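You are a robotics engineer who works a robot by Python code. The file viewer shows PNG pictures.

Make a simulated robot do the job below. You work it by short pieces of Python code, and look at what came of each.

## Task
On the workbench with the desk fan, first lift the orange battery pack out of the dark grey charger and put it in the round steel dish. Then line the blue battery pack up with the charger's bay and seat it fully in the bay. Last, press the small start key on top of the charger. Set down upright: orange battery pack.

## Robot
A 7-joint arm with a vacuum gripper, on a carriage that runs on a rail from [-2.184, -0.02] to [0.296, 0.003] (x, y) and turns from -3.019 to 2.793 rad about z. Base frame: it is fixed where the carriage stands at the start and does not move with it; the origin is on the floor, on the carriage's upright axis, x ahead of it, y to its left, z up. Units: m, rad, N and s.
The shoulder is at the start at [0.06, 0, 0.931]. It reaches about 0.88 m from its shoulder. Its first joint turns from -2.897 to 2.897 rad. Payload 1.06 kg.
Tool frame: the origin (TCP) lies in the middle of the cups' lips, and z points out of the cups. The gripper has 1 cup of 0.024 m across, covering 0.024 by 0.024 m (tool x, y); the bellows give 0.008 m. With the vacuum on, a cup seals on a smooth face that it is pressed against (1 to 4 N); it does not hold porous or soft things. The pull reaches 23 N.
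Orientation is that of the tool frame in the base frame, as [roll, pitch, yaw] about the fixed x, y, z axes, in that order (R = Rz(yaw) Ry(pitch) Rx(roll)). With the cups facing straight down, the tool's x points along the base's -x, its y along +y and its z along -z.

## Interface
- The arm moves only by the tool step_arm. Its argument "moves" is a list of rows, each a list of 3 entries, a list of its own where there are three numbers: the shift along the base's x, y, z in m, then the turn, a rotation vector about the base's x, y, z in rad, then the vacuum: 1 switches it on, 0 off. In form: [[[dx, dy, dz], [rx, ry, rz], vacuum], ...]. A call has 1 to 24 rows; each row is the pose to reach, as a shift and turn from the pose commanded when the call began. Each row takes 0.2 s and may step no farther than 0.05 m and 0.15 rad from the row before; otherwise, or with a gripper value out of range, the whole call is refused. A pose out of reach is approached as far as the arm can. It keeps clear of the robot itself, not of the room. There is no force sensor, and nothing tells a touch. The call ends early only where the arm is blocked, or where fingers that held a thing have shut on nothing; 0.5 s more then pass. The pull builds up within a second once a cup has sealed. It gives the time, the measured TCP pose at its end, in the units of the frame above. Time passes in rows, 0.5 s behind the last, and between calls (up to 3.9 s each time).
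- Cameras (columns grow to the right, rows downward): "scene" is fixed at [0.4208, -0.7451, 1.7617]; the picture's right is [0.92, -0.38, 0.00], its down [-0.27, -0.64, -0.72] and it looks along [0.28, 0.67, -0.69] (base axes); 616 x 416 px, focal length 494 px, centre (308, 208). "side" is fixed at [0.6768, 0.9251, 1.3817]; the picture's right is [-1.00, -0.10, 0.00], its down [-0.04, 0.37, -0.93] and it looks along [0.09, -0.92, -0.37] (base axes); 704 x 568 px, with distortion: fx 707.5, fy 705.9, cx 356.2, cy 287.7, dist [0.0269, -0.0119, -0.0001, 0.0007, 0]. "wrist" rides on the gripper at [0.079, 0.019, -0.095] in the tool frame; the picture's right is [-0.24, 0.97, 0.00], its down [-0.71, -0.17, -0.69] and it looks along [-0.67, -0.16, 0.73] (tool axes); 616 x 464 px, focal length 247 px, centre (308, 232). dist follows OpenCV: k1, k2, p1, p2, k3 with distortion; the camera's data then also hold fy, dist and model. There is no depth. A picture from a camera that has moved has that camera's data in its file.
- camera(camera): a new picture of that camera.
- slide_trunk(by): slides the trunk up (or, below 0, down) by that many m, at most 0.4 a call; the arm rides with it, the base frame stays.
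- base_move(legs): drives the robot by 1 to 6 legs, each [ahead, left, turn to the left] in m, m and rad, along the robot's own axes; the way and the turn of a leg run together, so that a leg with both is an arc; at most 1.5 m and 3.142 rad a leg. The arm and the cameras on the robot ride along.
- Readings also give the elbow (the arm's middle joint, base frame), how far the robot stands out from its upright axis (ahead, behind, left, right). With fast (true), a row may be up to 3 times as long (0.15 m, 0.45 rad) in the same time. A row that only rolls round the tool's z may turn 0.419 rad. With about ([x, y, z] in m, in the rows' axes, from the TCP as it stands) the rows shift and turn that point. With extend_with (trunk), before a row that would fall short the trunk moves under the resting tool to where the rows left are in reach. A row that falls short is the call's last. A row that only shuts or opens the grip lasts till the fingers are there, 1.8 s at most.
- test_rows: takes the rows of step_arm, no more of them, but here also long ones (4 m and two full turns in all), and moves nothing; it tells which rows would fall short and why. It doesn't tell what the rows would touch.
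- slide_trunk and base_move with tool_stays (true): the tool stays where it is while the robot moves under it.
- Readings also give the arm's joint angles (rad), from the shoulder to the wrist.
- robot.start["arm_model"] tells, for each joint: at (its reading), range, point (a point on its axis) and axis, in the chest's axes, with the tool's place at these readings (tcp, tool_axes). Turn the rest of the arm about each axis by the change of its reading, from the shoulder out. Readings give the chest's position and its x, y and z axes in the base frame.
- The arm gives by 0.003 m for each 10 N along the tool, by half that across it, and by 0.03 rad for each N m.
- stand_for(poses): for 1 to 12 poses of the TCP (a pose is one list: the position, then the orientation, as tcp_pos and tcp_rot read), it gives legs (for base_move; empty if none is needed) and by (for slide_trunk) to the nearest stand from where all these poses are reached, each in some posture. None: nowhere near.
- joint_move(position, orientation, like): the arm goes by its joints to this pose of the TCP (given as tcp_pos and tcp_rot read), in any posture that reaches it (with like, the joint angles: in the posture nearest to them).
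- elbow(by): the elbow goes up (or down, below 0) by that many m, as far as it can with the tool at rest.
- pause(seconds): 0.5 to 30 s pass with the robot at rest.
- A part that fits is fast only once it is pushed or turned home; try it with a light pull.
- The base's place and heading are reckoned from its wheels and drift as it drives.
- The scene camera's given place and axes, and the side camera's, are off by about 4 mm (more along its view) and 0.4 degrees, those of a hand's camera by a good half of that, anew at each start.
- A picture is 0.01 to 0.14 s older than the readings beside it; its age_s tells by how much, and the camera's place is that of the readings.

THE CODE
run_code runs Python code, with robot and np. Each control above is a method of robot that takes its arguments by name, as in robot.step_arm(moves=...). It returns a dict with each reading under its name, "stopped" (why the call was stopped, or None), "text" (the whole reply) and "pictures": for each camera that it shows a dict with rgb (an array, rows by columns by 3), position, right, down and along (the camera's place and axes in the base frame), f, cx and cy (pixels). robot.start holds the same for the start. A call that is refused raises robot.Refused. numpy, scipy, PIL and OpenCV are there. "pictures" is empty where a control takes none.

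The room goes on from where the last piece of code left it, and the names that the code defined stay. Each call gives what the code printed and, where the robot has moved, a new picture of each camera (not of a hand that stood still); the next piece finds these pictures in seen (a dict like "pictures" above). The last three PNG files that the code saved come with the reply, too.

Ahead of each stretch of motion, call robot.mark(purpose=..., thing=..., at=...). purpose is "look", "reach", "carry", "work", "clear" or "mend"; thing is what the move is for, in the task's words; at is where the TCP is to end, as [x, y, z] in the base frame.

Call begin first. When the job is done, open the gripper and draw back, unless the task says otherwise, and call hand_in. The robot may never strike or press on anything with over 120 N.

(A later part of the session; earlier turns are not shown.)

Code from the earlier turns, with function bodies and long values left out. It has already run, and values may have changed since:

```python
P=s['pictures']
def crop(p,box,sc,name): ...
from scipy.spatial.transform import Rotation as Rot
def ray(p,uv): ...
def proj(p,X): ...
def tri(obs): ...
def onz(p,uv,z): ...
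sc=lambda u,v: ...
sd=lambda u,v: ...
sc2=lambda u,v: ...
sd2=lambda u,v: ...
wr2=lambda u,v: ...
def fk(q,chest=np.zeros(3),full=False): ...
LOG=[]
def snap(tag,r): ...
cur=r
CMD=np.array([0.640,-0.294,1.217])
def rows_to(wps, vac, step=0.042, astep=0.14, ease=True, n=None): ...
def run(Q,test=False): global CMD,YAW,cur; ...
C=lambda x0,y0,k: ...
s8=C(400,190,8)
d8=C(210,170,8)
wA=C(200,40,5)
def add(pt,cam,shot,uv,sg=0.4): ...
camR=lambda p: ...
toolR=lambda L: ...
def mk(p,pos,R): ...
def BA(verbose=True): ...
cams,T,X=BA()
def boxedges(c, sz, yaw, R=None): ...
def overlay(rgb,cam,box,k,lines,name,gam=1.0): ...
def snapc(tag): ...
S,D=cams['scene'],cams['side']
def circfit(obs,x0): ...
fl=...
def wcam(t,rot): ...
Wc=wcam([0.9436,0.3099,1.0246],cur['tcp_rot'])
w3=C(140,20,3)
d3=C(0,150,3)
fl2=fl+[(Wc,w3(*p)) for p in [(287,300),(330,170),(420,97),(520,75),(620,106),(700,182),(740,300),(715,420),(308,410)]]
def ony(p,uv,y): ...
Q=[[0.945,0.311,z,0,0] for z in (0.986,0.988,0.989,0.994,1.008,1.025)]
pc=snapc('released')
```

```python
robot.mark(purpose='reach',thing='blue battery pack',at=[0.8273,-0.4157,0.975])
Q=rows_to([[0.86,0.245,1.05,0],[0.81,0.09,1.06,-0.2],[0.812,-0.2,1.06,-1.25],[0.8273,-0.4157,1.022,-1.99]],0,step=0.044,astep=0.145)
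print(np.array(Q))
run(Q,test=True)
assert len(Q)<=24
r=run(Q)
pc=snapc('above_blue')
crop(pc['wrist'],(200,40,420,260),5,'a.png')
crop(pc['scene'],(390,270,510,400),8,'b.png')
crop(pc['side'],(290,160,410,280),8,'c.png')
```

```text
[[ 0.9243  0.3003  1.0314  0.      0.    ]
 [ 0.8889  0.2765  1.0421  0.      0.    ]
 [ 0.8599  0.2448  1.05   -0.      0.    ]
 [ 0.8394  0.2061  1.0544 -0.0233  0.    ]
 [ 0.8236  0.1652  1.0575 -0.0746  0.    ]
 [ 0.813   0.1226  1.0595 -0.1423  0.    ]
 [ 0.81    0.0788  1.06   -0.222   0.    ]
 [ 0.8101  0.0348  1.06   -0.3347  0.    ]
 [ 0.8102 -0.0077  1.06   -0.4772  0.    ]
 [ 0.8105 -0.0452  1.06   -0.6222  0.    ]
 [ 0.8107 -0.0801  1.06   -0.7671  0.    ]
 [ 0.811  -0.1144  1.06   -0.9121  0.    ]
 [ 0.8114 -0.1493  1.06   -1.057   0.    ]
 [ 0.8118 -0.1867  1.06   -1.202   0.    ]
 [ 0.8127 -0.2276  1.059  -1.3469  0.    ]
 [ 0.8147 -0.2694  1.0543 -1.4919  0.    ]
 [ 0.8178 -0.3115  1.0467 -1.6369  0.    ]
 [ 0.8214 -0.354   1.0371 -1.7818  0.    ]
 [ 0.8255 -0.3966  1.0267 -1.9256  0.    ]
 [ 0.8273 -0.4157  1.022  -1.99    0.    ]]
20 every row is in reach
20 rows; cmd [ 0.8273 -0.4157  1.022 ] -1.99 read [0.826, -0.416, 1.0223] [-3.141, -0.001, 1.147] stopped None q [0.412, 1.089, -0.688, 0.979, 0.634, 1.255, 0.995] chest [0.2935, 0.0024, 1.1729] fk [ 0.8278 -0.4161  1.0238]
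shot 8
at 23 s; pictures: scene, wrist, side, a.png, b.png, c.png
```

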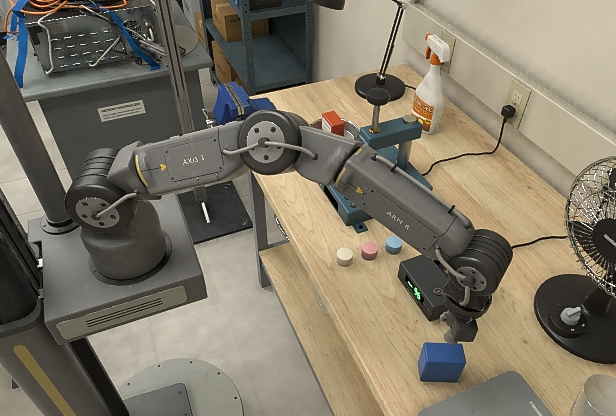

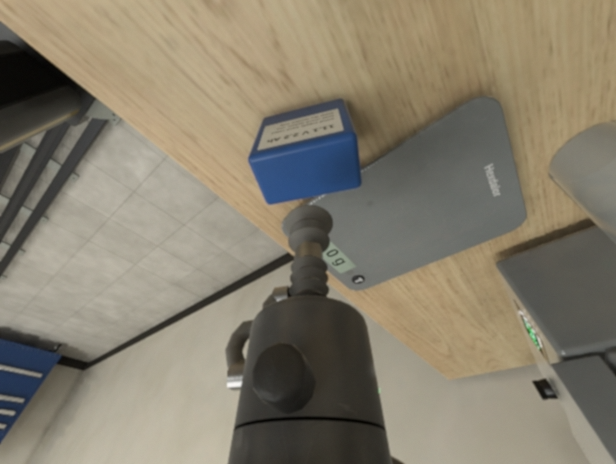

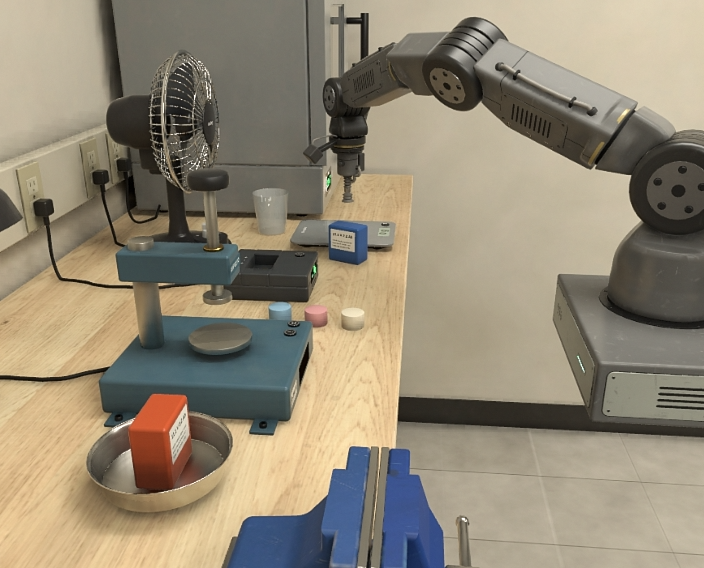

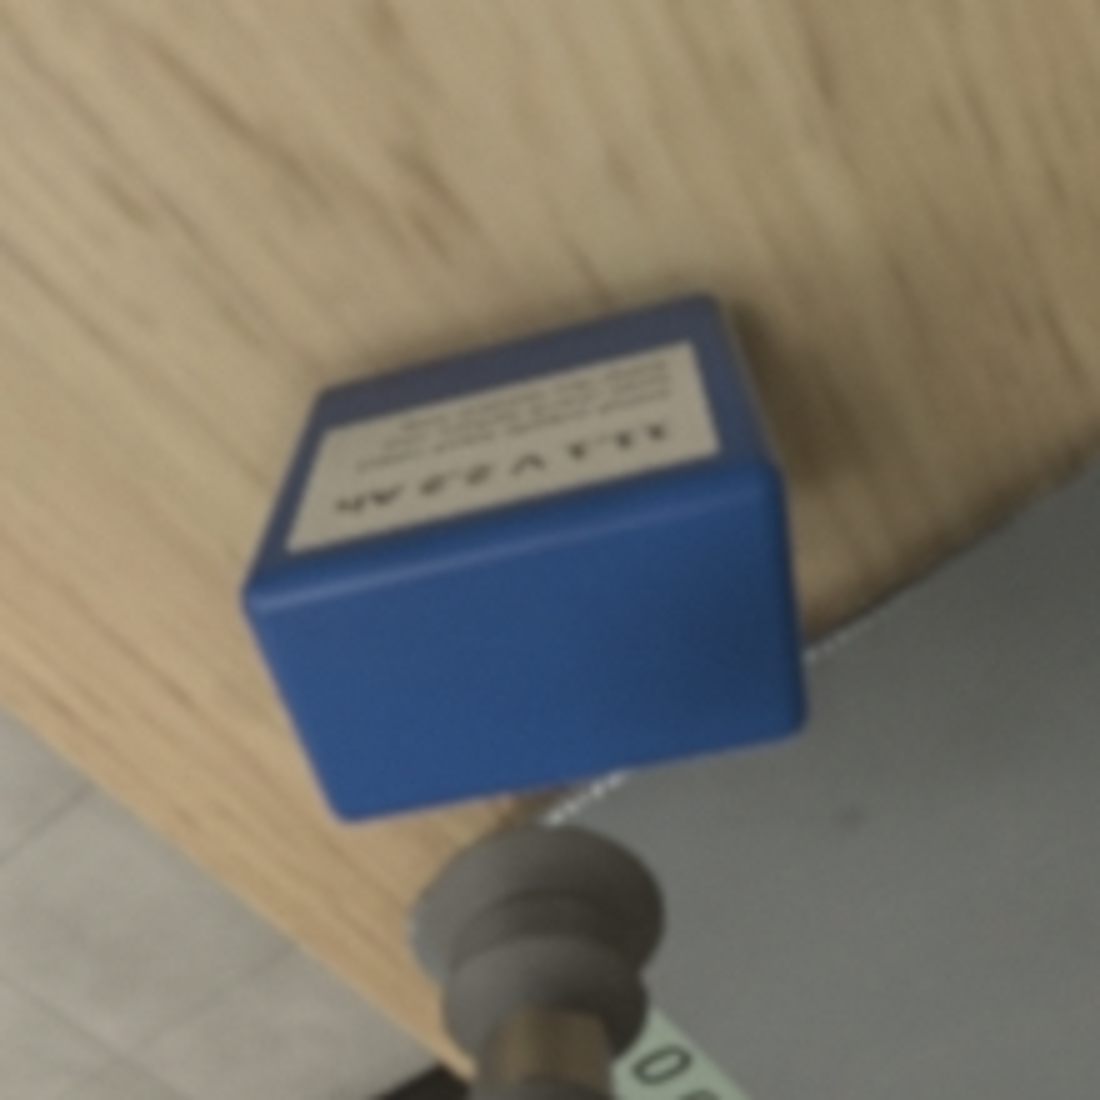

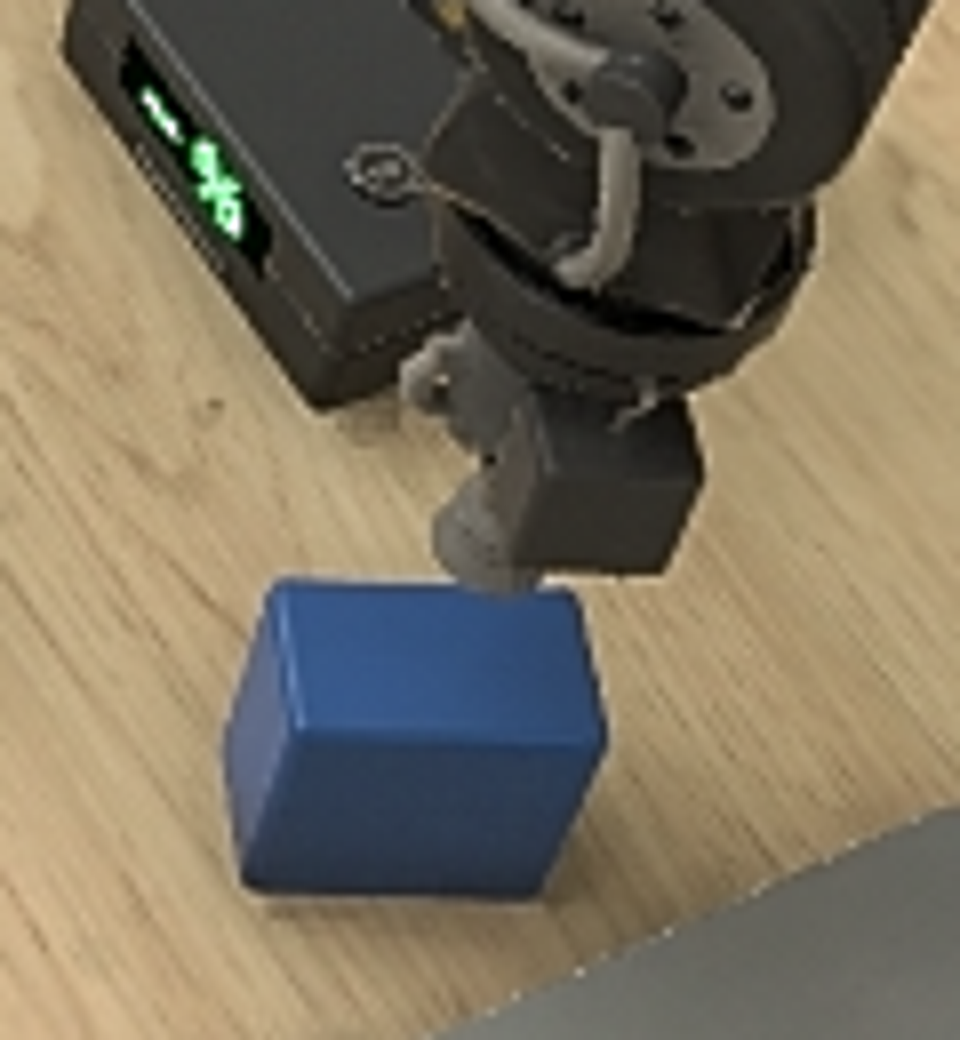

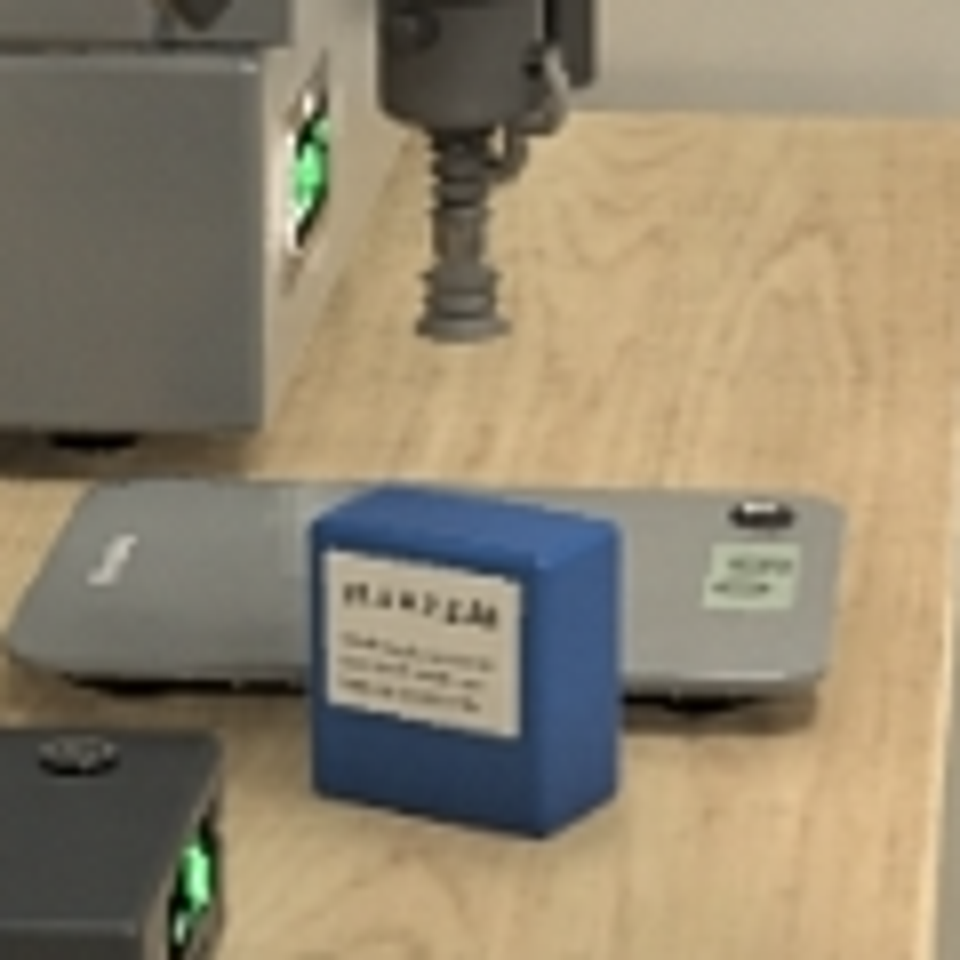

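```python
Wc=wcam([0.827,-0.4159,1.0226],cur['tcp_rot'])
s8b=C(390,270,8);d8b=C(290,160,8)
print('cup',tri([(S,s8b(489,552)),(D,d8b(463,329))]))
for a,b in [((718,450),(326,547)),((285,553),(520,578)),((326,432),(519,739)),((690,341),(329,701))]:
    print('label',tri([(Wc,wA(*a)),(D,d8b(*b))]))
for z in (0.973,0.975):
    c=np.array([onz(Wc,wA(*uv),z) for uv in [(241,594),(778,470),(808,732),(338,826)]]);print(c,c.mean(0))
    for d in (c[1]-c[0],c[2]-c[3],c[0]-c[3],c[1]-c[2]): print(np.linalg.norm(d),np.degrees(np.arctan2(d[1],d[0])))
E=boxedges([0.8273,-0.4157,0.975],[0.040,0.070,0.075],-1.99)
overlay(pc['wrist']['rgb'],Wc,(200,40,420,260),5,E,'a.png')
overlay(pc['scene']['rgb'],S,(400,310,490,400),10,E,'b.png')
overlay(pc['side']['rgb'],D,(305,190,395,280),10,E,'c.png')
```

```text
cup (array([ 0.8271, -0.4184,  1.0218]), [0.0005, 0.0005])
label (array([ 0.8602, -0.4073,  0.9687]), [0.0005, 0.0005])
label (array([ 0.81  , -0.3846,  0.9692]), [0.0001, 0.0001])
label (array([ 0.8101, -0.3848,  0.9278]), [0.0003, 0.0003])
label (array([ 0.8602, -0.4075,  0.9282]), [0.0003, 0.0003])
[[ 0.8034 -0.3842  0.973 ]
 [ 0.8645 -0.412   0.973 ]
 [ 0.8495 -0.4457  0.973 ]
 [ 0.7876 -0.4177  0.973 ]] [ 0.8263 -0.4149  0.973 ]
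0.06711221260618018 -24.500648801566907
0.067933451385984 -24.301637365216678
0.03714185473117924 64.75047841899685
0.03690424639604666 66.02006550708347
[[ 0.8045 -0.3837  0.975 ]
 [ 0.8647 -0.4111  0.975 ]
 [ 0.8499 -0.4444  0.975 ]
 [ 0.7888 -0.4168  0.975 ]] [ 0.827 -0.414  0.975]
0.06618176849415353 -24.500648801566918
0.06699162161466286 -24.301637365216727
0.036626919837776654 64.75047841899682
0.036392605706006026 66.0200655070835
at 23 s; pictures: a.png, b.png, c.png
```

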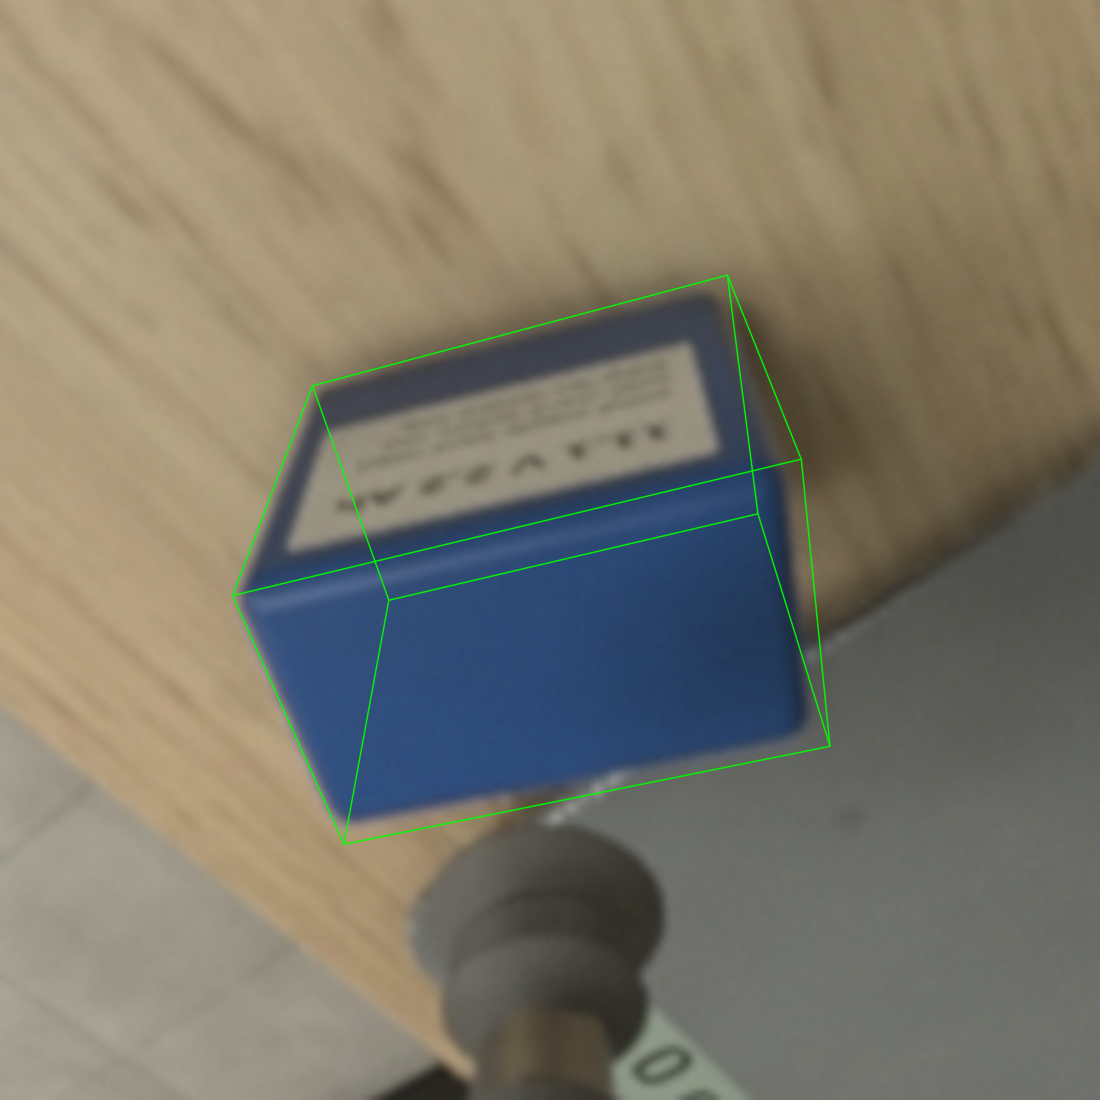

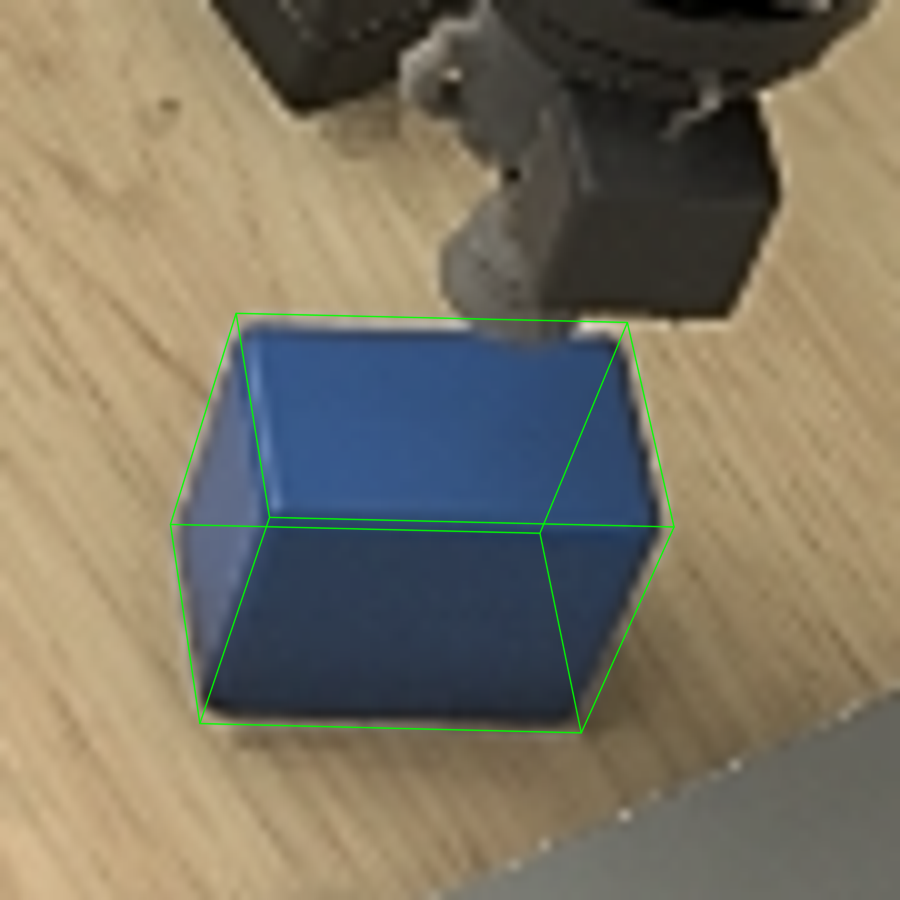

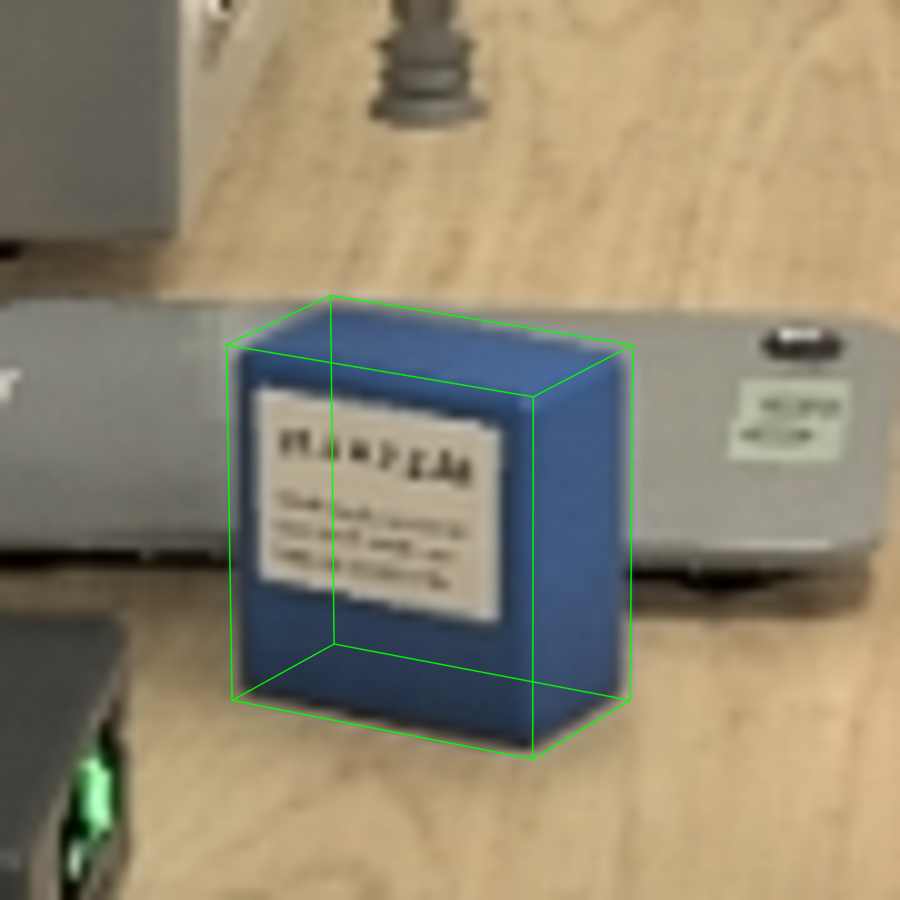

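```python
x,y,yw=0.8268,-0.4144,-1.993
robot.mark(purpose='reach',thing='blue battery pack',at=[x,y,0.972])
Q=[[x,y,1.0,yw,0],[x,y,0.984,yw,0],[x,y,0.9765,yw,1],[x,y,0.972,yw,1]]
r=run(Q)
pc=snapc('blue_grip')
crop(pc['wrist'],(200,80,420,300),5,'a.png')
crop(pc['side'],(290,160,410,280),8,'c.png')
```

```text
4 rows; cmd [ 0.8268 -0.4144  0.972 ] -1.993 read [0.8261, -0.416, 0.9755] [3.14, -0.001, 1.149] stopped None q [0.403, 1.157, -0.689, 1.002, 0.681, 1.182, 0.972] chest [0.2926, 0.0021, 1.1703] fk [ 0.8271 -0.4143  0.9743]
shot 9
at 24 s; pictures: scene, wrist, side, a.png, c.png
```

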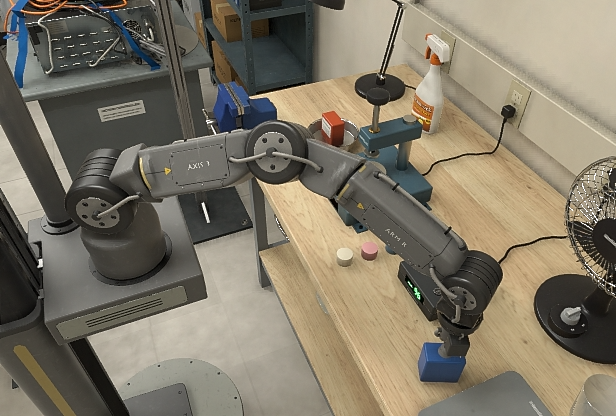

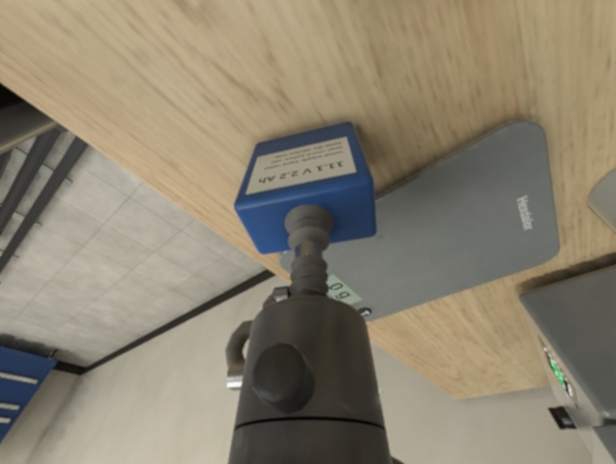

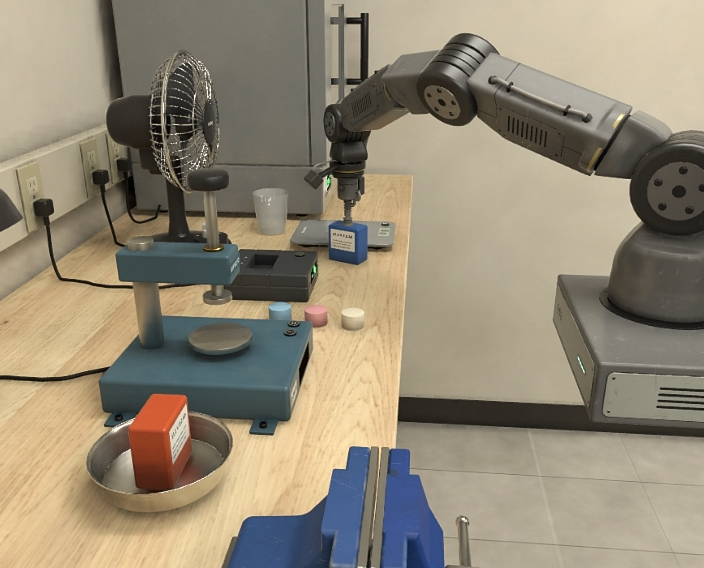

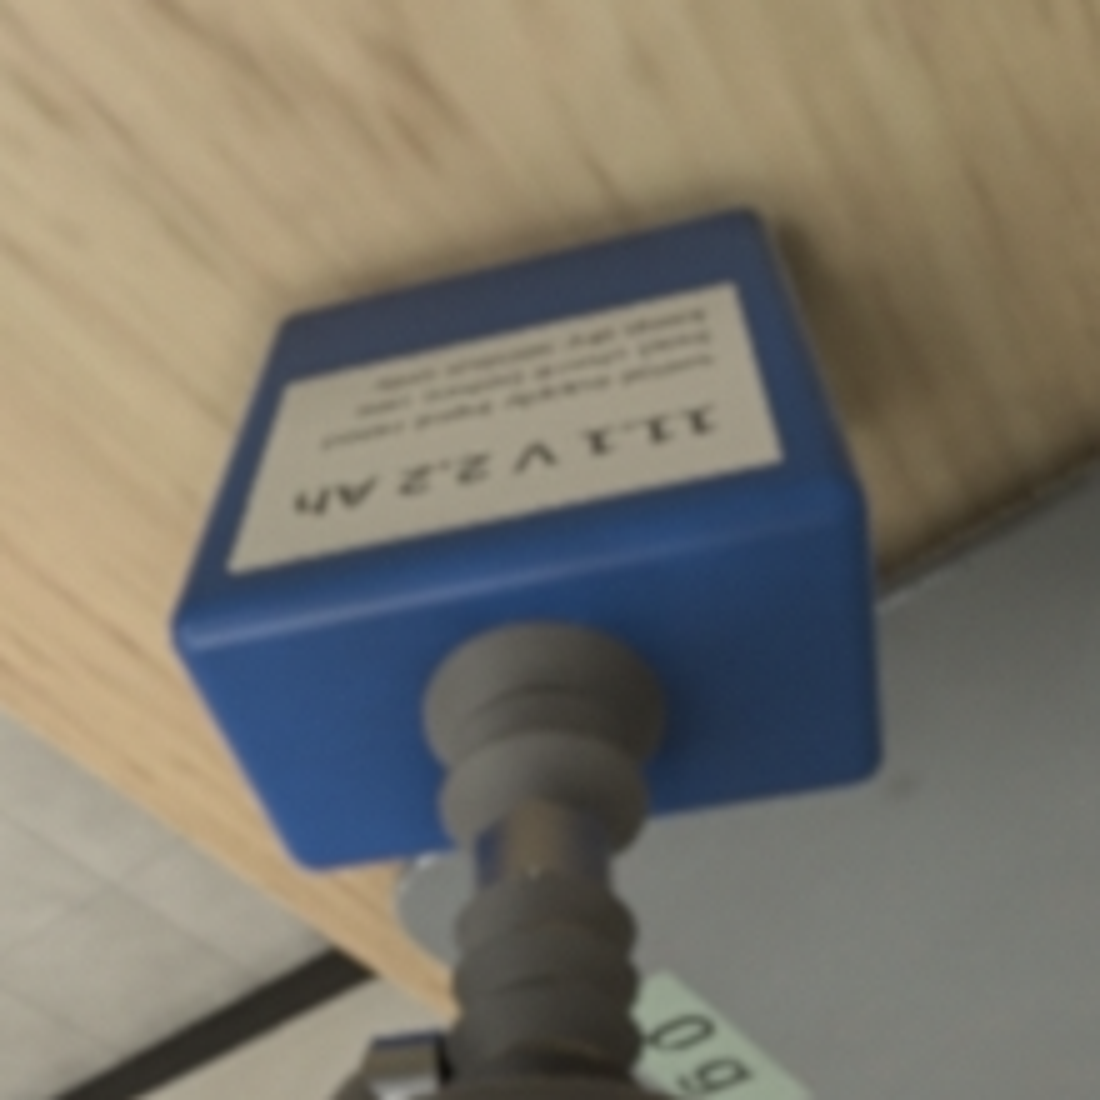

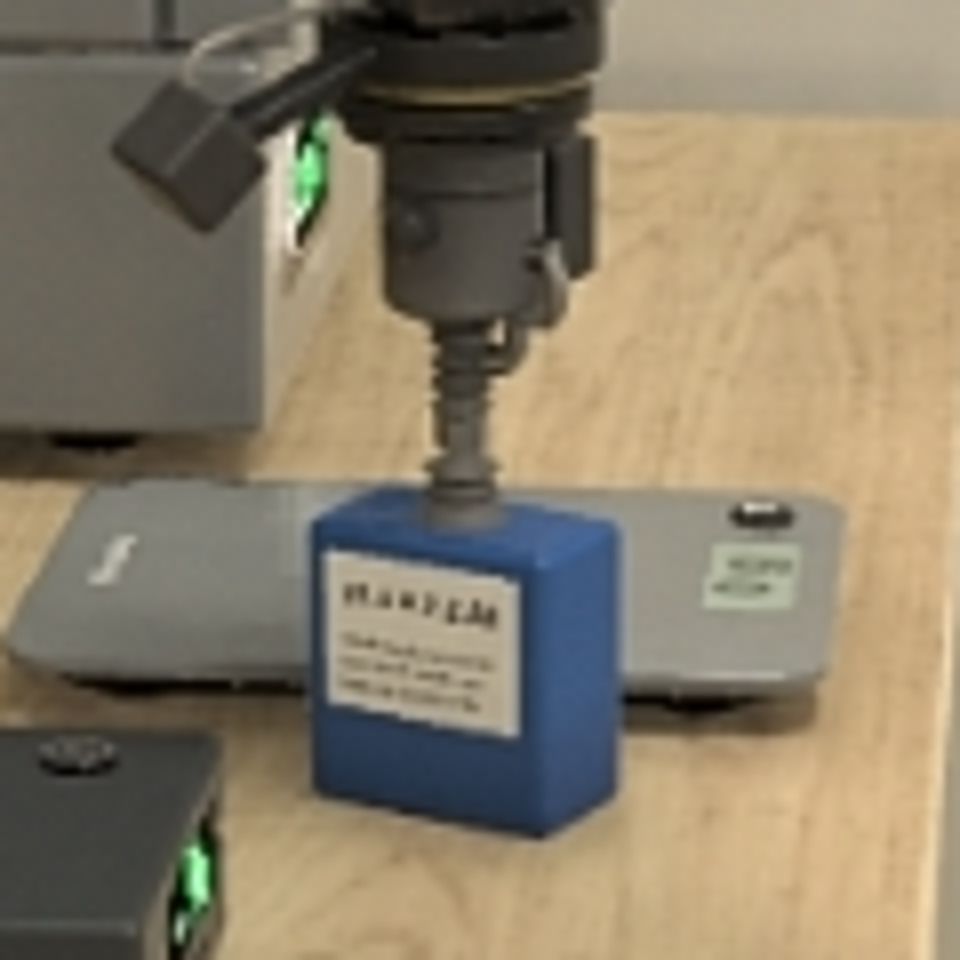

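```python
robot.mark(purpose='carry',thing='blue battery pack',at=[0.9642,-0.2512,1.004])
Q0=[[x,y,z,yw,1] for z in (0.973,0.976,0.985,1.002)]
keep=CMD.copy();CMD=np.array(Q0[-1][:3])
Q1=rows_to([[0.835,-0.404,1.05,-1.68],[0.895,-0.333,1.062,-0.95],[0.9642,-0.2510,1.042,0]],1,step=0.035,astep=0.145)
CMD=keep
Q=Q0+Q1;print(np.array(Q));run(Q,test=True)
r=run(Q)
pc=snapc('above_bay')
overlay(pc['wrist']['rgb'],None,(200,40,420,280),5,[],'a.png',0.6)
crop(pc['scene'],(400,190,520,330),8,'b.png')
crop(pc['side'],(210,170,340,310),8,'c.png')
```

```text
[[ 0.8268 -0.4144  0.973  -1.993   1.    ]
 [ 0.8268 -0.4144  0.976  -1.993   1.    ]
 [ 0.8268 -0.4144  0.985  -1.993   1.    ]
 [ 0.8268 -0.4144  1.002  -1.993   1.    ]
 [ 0.828  -0.4128  1.0176 -1.9147  1.    ]
 [ 0.8318 -0.408   1.0421 -1.7723  1.    ]
 [ 0.8372 -0.4013  1.0516 -1.63    1.    ]
 [ 0.8463 -0.3904  1.0555 -1.4876  1.    ]
 [ 0.8585 -0.376   1.0585 -1.3453  1.    ]
 [ 0.8721 -0.3599  1.0606 -1.2029  1.    ]
 [ 0.8857 -0.344   1.0617 -1.0606  1.    ]
 [ 0.8975 -0.3301  1.062  -0.9182  1.    ]
 [ 0.9084 -0.3172  1.0613 -0.7758  1.    ]
 [ 0.9191 -0.3045  1.0598 -0.6335  1.    ]
 [ 0.9296 -0.292   1.0574 -0.4911  1.    ]
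 [ 0.9399 -0.2798  1.054  -0.3488  1.    ]
 [ 0.95   -0.2678  1.0498 -0.2064  1.    ]
 [ 0.9598 -0.2562  1.0446 -0.0641  1.    ]
 [ 0.9642 -0.251   1.042   0.      1.    ]]
19 every row is in reach
19 rows; cmd [ 0.9642 -0.251   1.042 ] 0.0 read [0.9649, -0.2512, 1.0427] [-3.141, -0.004, 3.141] stopped None q [0.278, 1.145, -0.347, 0.663, 0.319, 1.372, -0.494] chest [0.2931, 0.0018, 1.1702] fk [ 0.9644 -0.2514  1.0417]
shot 10
at 29 s; pictures: scene, wrist, side, a.png, b.png, c.png
```

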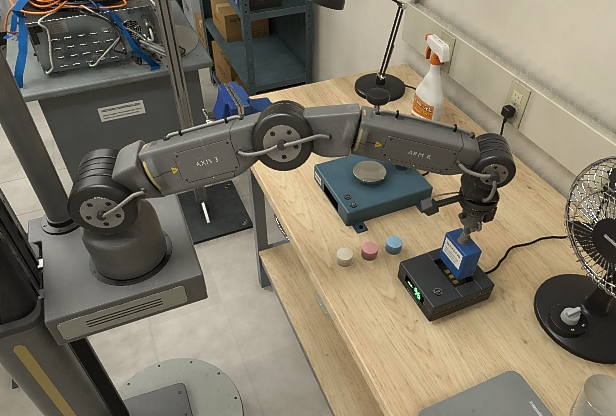

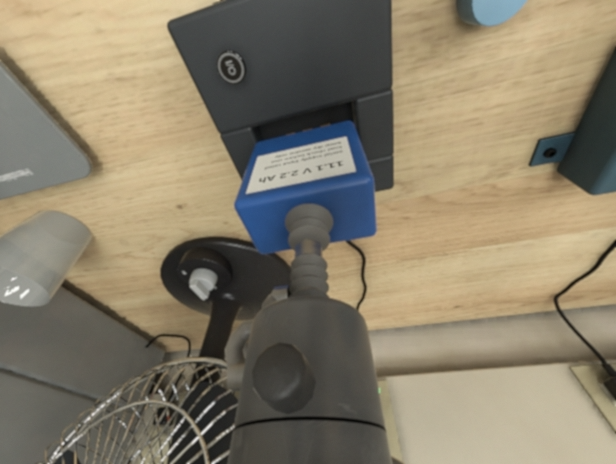

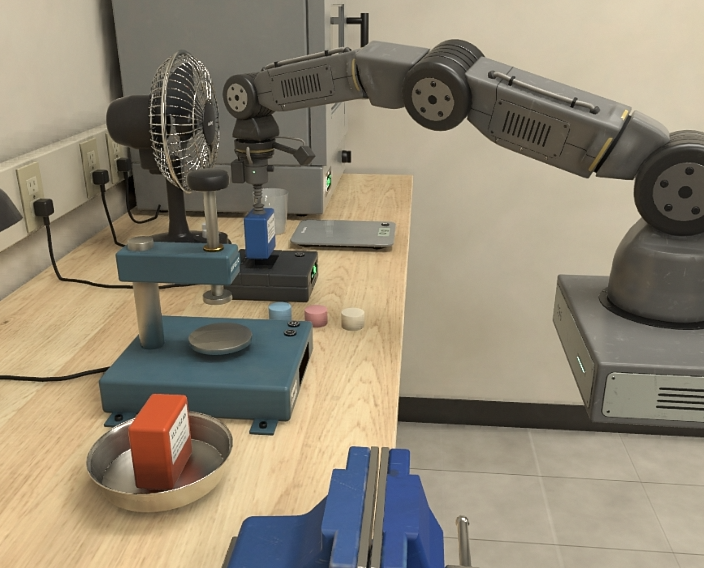

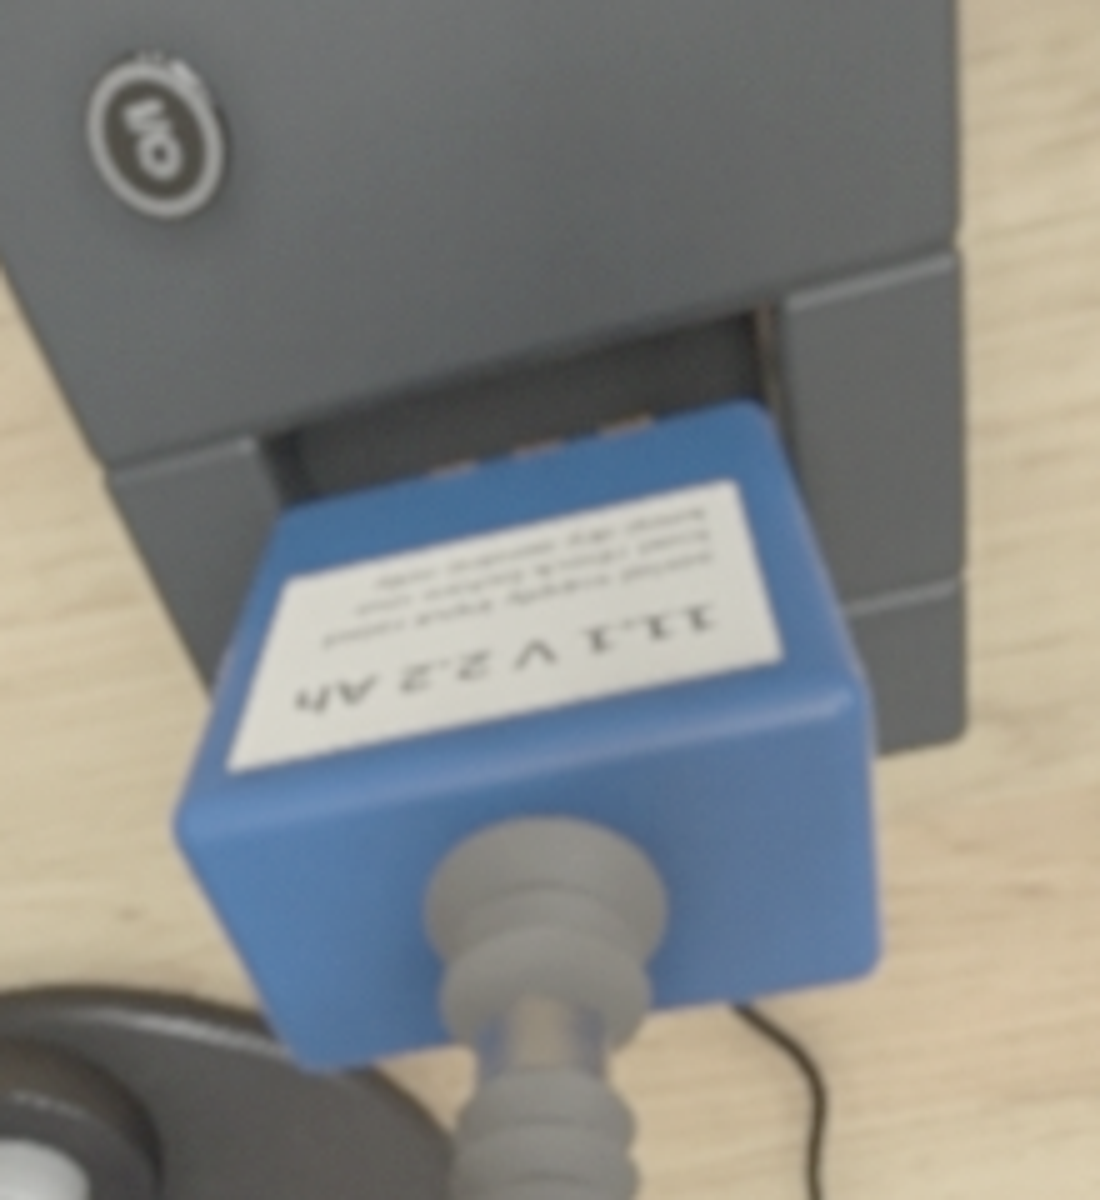

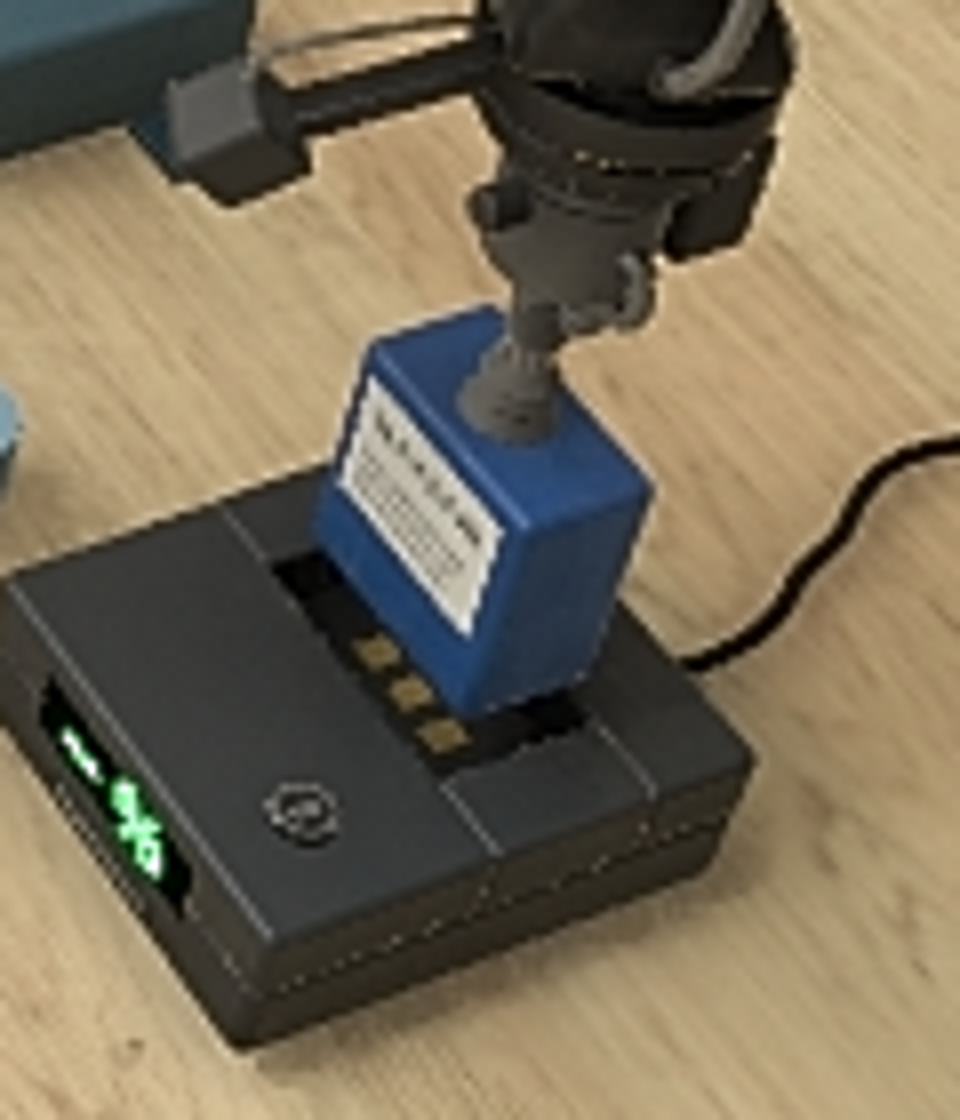

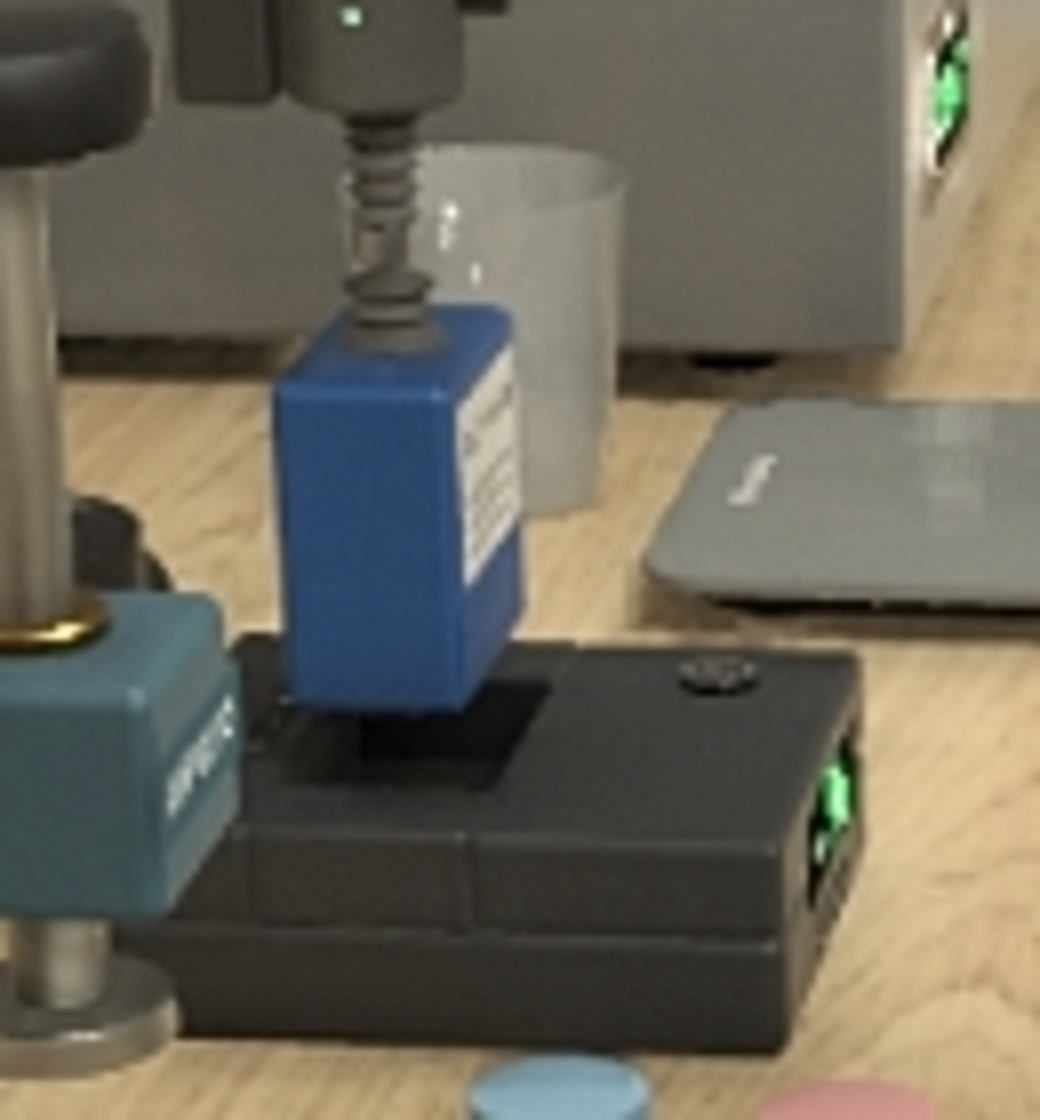

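```python
Wc=wcam([0.9644,-0.2512,1.0422],cur['tcp_rot'])
bay=np.array([onz(Wc,wA(*uv),0.950) for uv in [(105,472),(255,433),(786,297),(961,248),(968,577)]]);print(bay)
lab=np.array([onz(Wc,wA(*uv),1.0422-dz) for uv,dz in [((783,657),0.0063),((226,775),0.0063),((288,580),0.0466),((735,480),0.0466)]]);print('blue label',lab,lab.mean(0))
print('blue top far',[onz(Wc,wA(*uv),1.041) for uv in [(305,1077),(882,977)]])
W3=wcam(LOG[3]['best'],LOG[3]['rot']);wB=C(200,80,5)
print(np.array([onz(W3,wB(*uv),0.950) for uv in [(30,390),(208,347),(833,197),(1047,135),(1037,495)]]))
lab=np.array([onz(W3,wB(*uv),1.0043-dz) for uv,dz in [((791,452),0.0063),((226,580),0.0063),((288,383),0.0466),((741,274),0.0466)]]);print('orange label',lab,lab.mean(0))
print('orange top far',[onz(W3,wB(*uv),1.003) for uv in [(307,881),(897,778)]])
print('blue label fixed',[tri([(S,s8(*a)),(D,d8(*b))])[0] for a,b in [((371,373),(457,405)),((505,527),(512,342)),((467,637),(520,513)),((339,485),(466,590))]])
```

```text
[[ 0.9398 -0.3136  0.95  ]
 [ 0.9397 -0.2893  0.95  ]
 [ 0.9398 -0.2109  0.95  ]
 [ 0.9393 -0.1873  0.95  ]
 [ 0.988  -0.1866  0.95  ]]
blue label [[ 0.944  -0.2242  1.0359]
 [ 0.9441 -0.2788  1.0359]
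 [ 0.9434 -0.2784  0.9956]
 [ 0.944  -0.2238  0.9956]] [ 0.9439 -0.2513  1.0158]
blue top far [array([ 0.9827, -0.2846,  1.041 ]), array([ 0.9821, -0.2182,  1.041 ])]
[[ 0.9394 -0.3135  0.95  ]
 [ 0.9395 -0.2888  0.95  ]
 [ 0.9399 -0.2109  0.95  ]
 [ 0.9388 -0.187   0.95  ]
 [ 0.9866 -0.1866  0.95  ]]
orange label [[ 0.943  -0.2234  0.998 ]
 [ 0.9438 -0.2789  0.998 ]
 [ 0.9431 -0.2783  0.9577]
 [ 0.943  -0.223   0.9577]] [ 0.9432 -0.2509  0.9778]
orange top far [array([ 0.9828, -0.2847,  1.003 ]), array([ 0.9823, -0.2166,  1.003 ])]
blue label fixed [array([ 0.9454, -0.2249,  1.0355]), array([ 0.9458, -0.2798,  1.0345]), array([ 0.9454, -0.2803,  0.9939]), array([ 0.9454, -0.2251,  0.9934])]
at 29 s; pictures: none, as the robot has not moved
```

```python
x,y=0.9639,-0.2503
robot.mark(purpose='carry',thing='blue battery pack',at=[x,y,1.003])
Q=[[x,y,z,0,1] for z in (1.034,1.026,1.018,1.010,1.004,0.999)]
r=run(Q)
pc=snapc('seated')
overlay(pc['wrist']['rgb'],None,(200,80,420,300),5,[],'a.png',1.0)
crop(pc['scene'],(400,190,520,330),8,'b.png')
crop(pc['side'],(210,170,340,310),8,'c.png')
```

```text
6 rows; cmd [ 0.9639 -0.2503  0.999 ] 0 read [0.9635, -0.2495, 1.0063] [-3.139, 0.0, 3.141] stopped None q [0.253, 1.182, -0.393, 0.714, 0.375, 1.295, -0.517] chest [0.2924, 0.0041, 1.1703] fk [ 0.9635 -0.2479  1.0044]
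shot 11
at 30 s; pictures: scene, wrist, side, a.png, b.png, c.png
```

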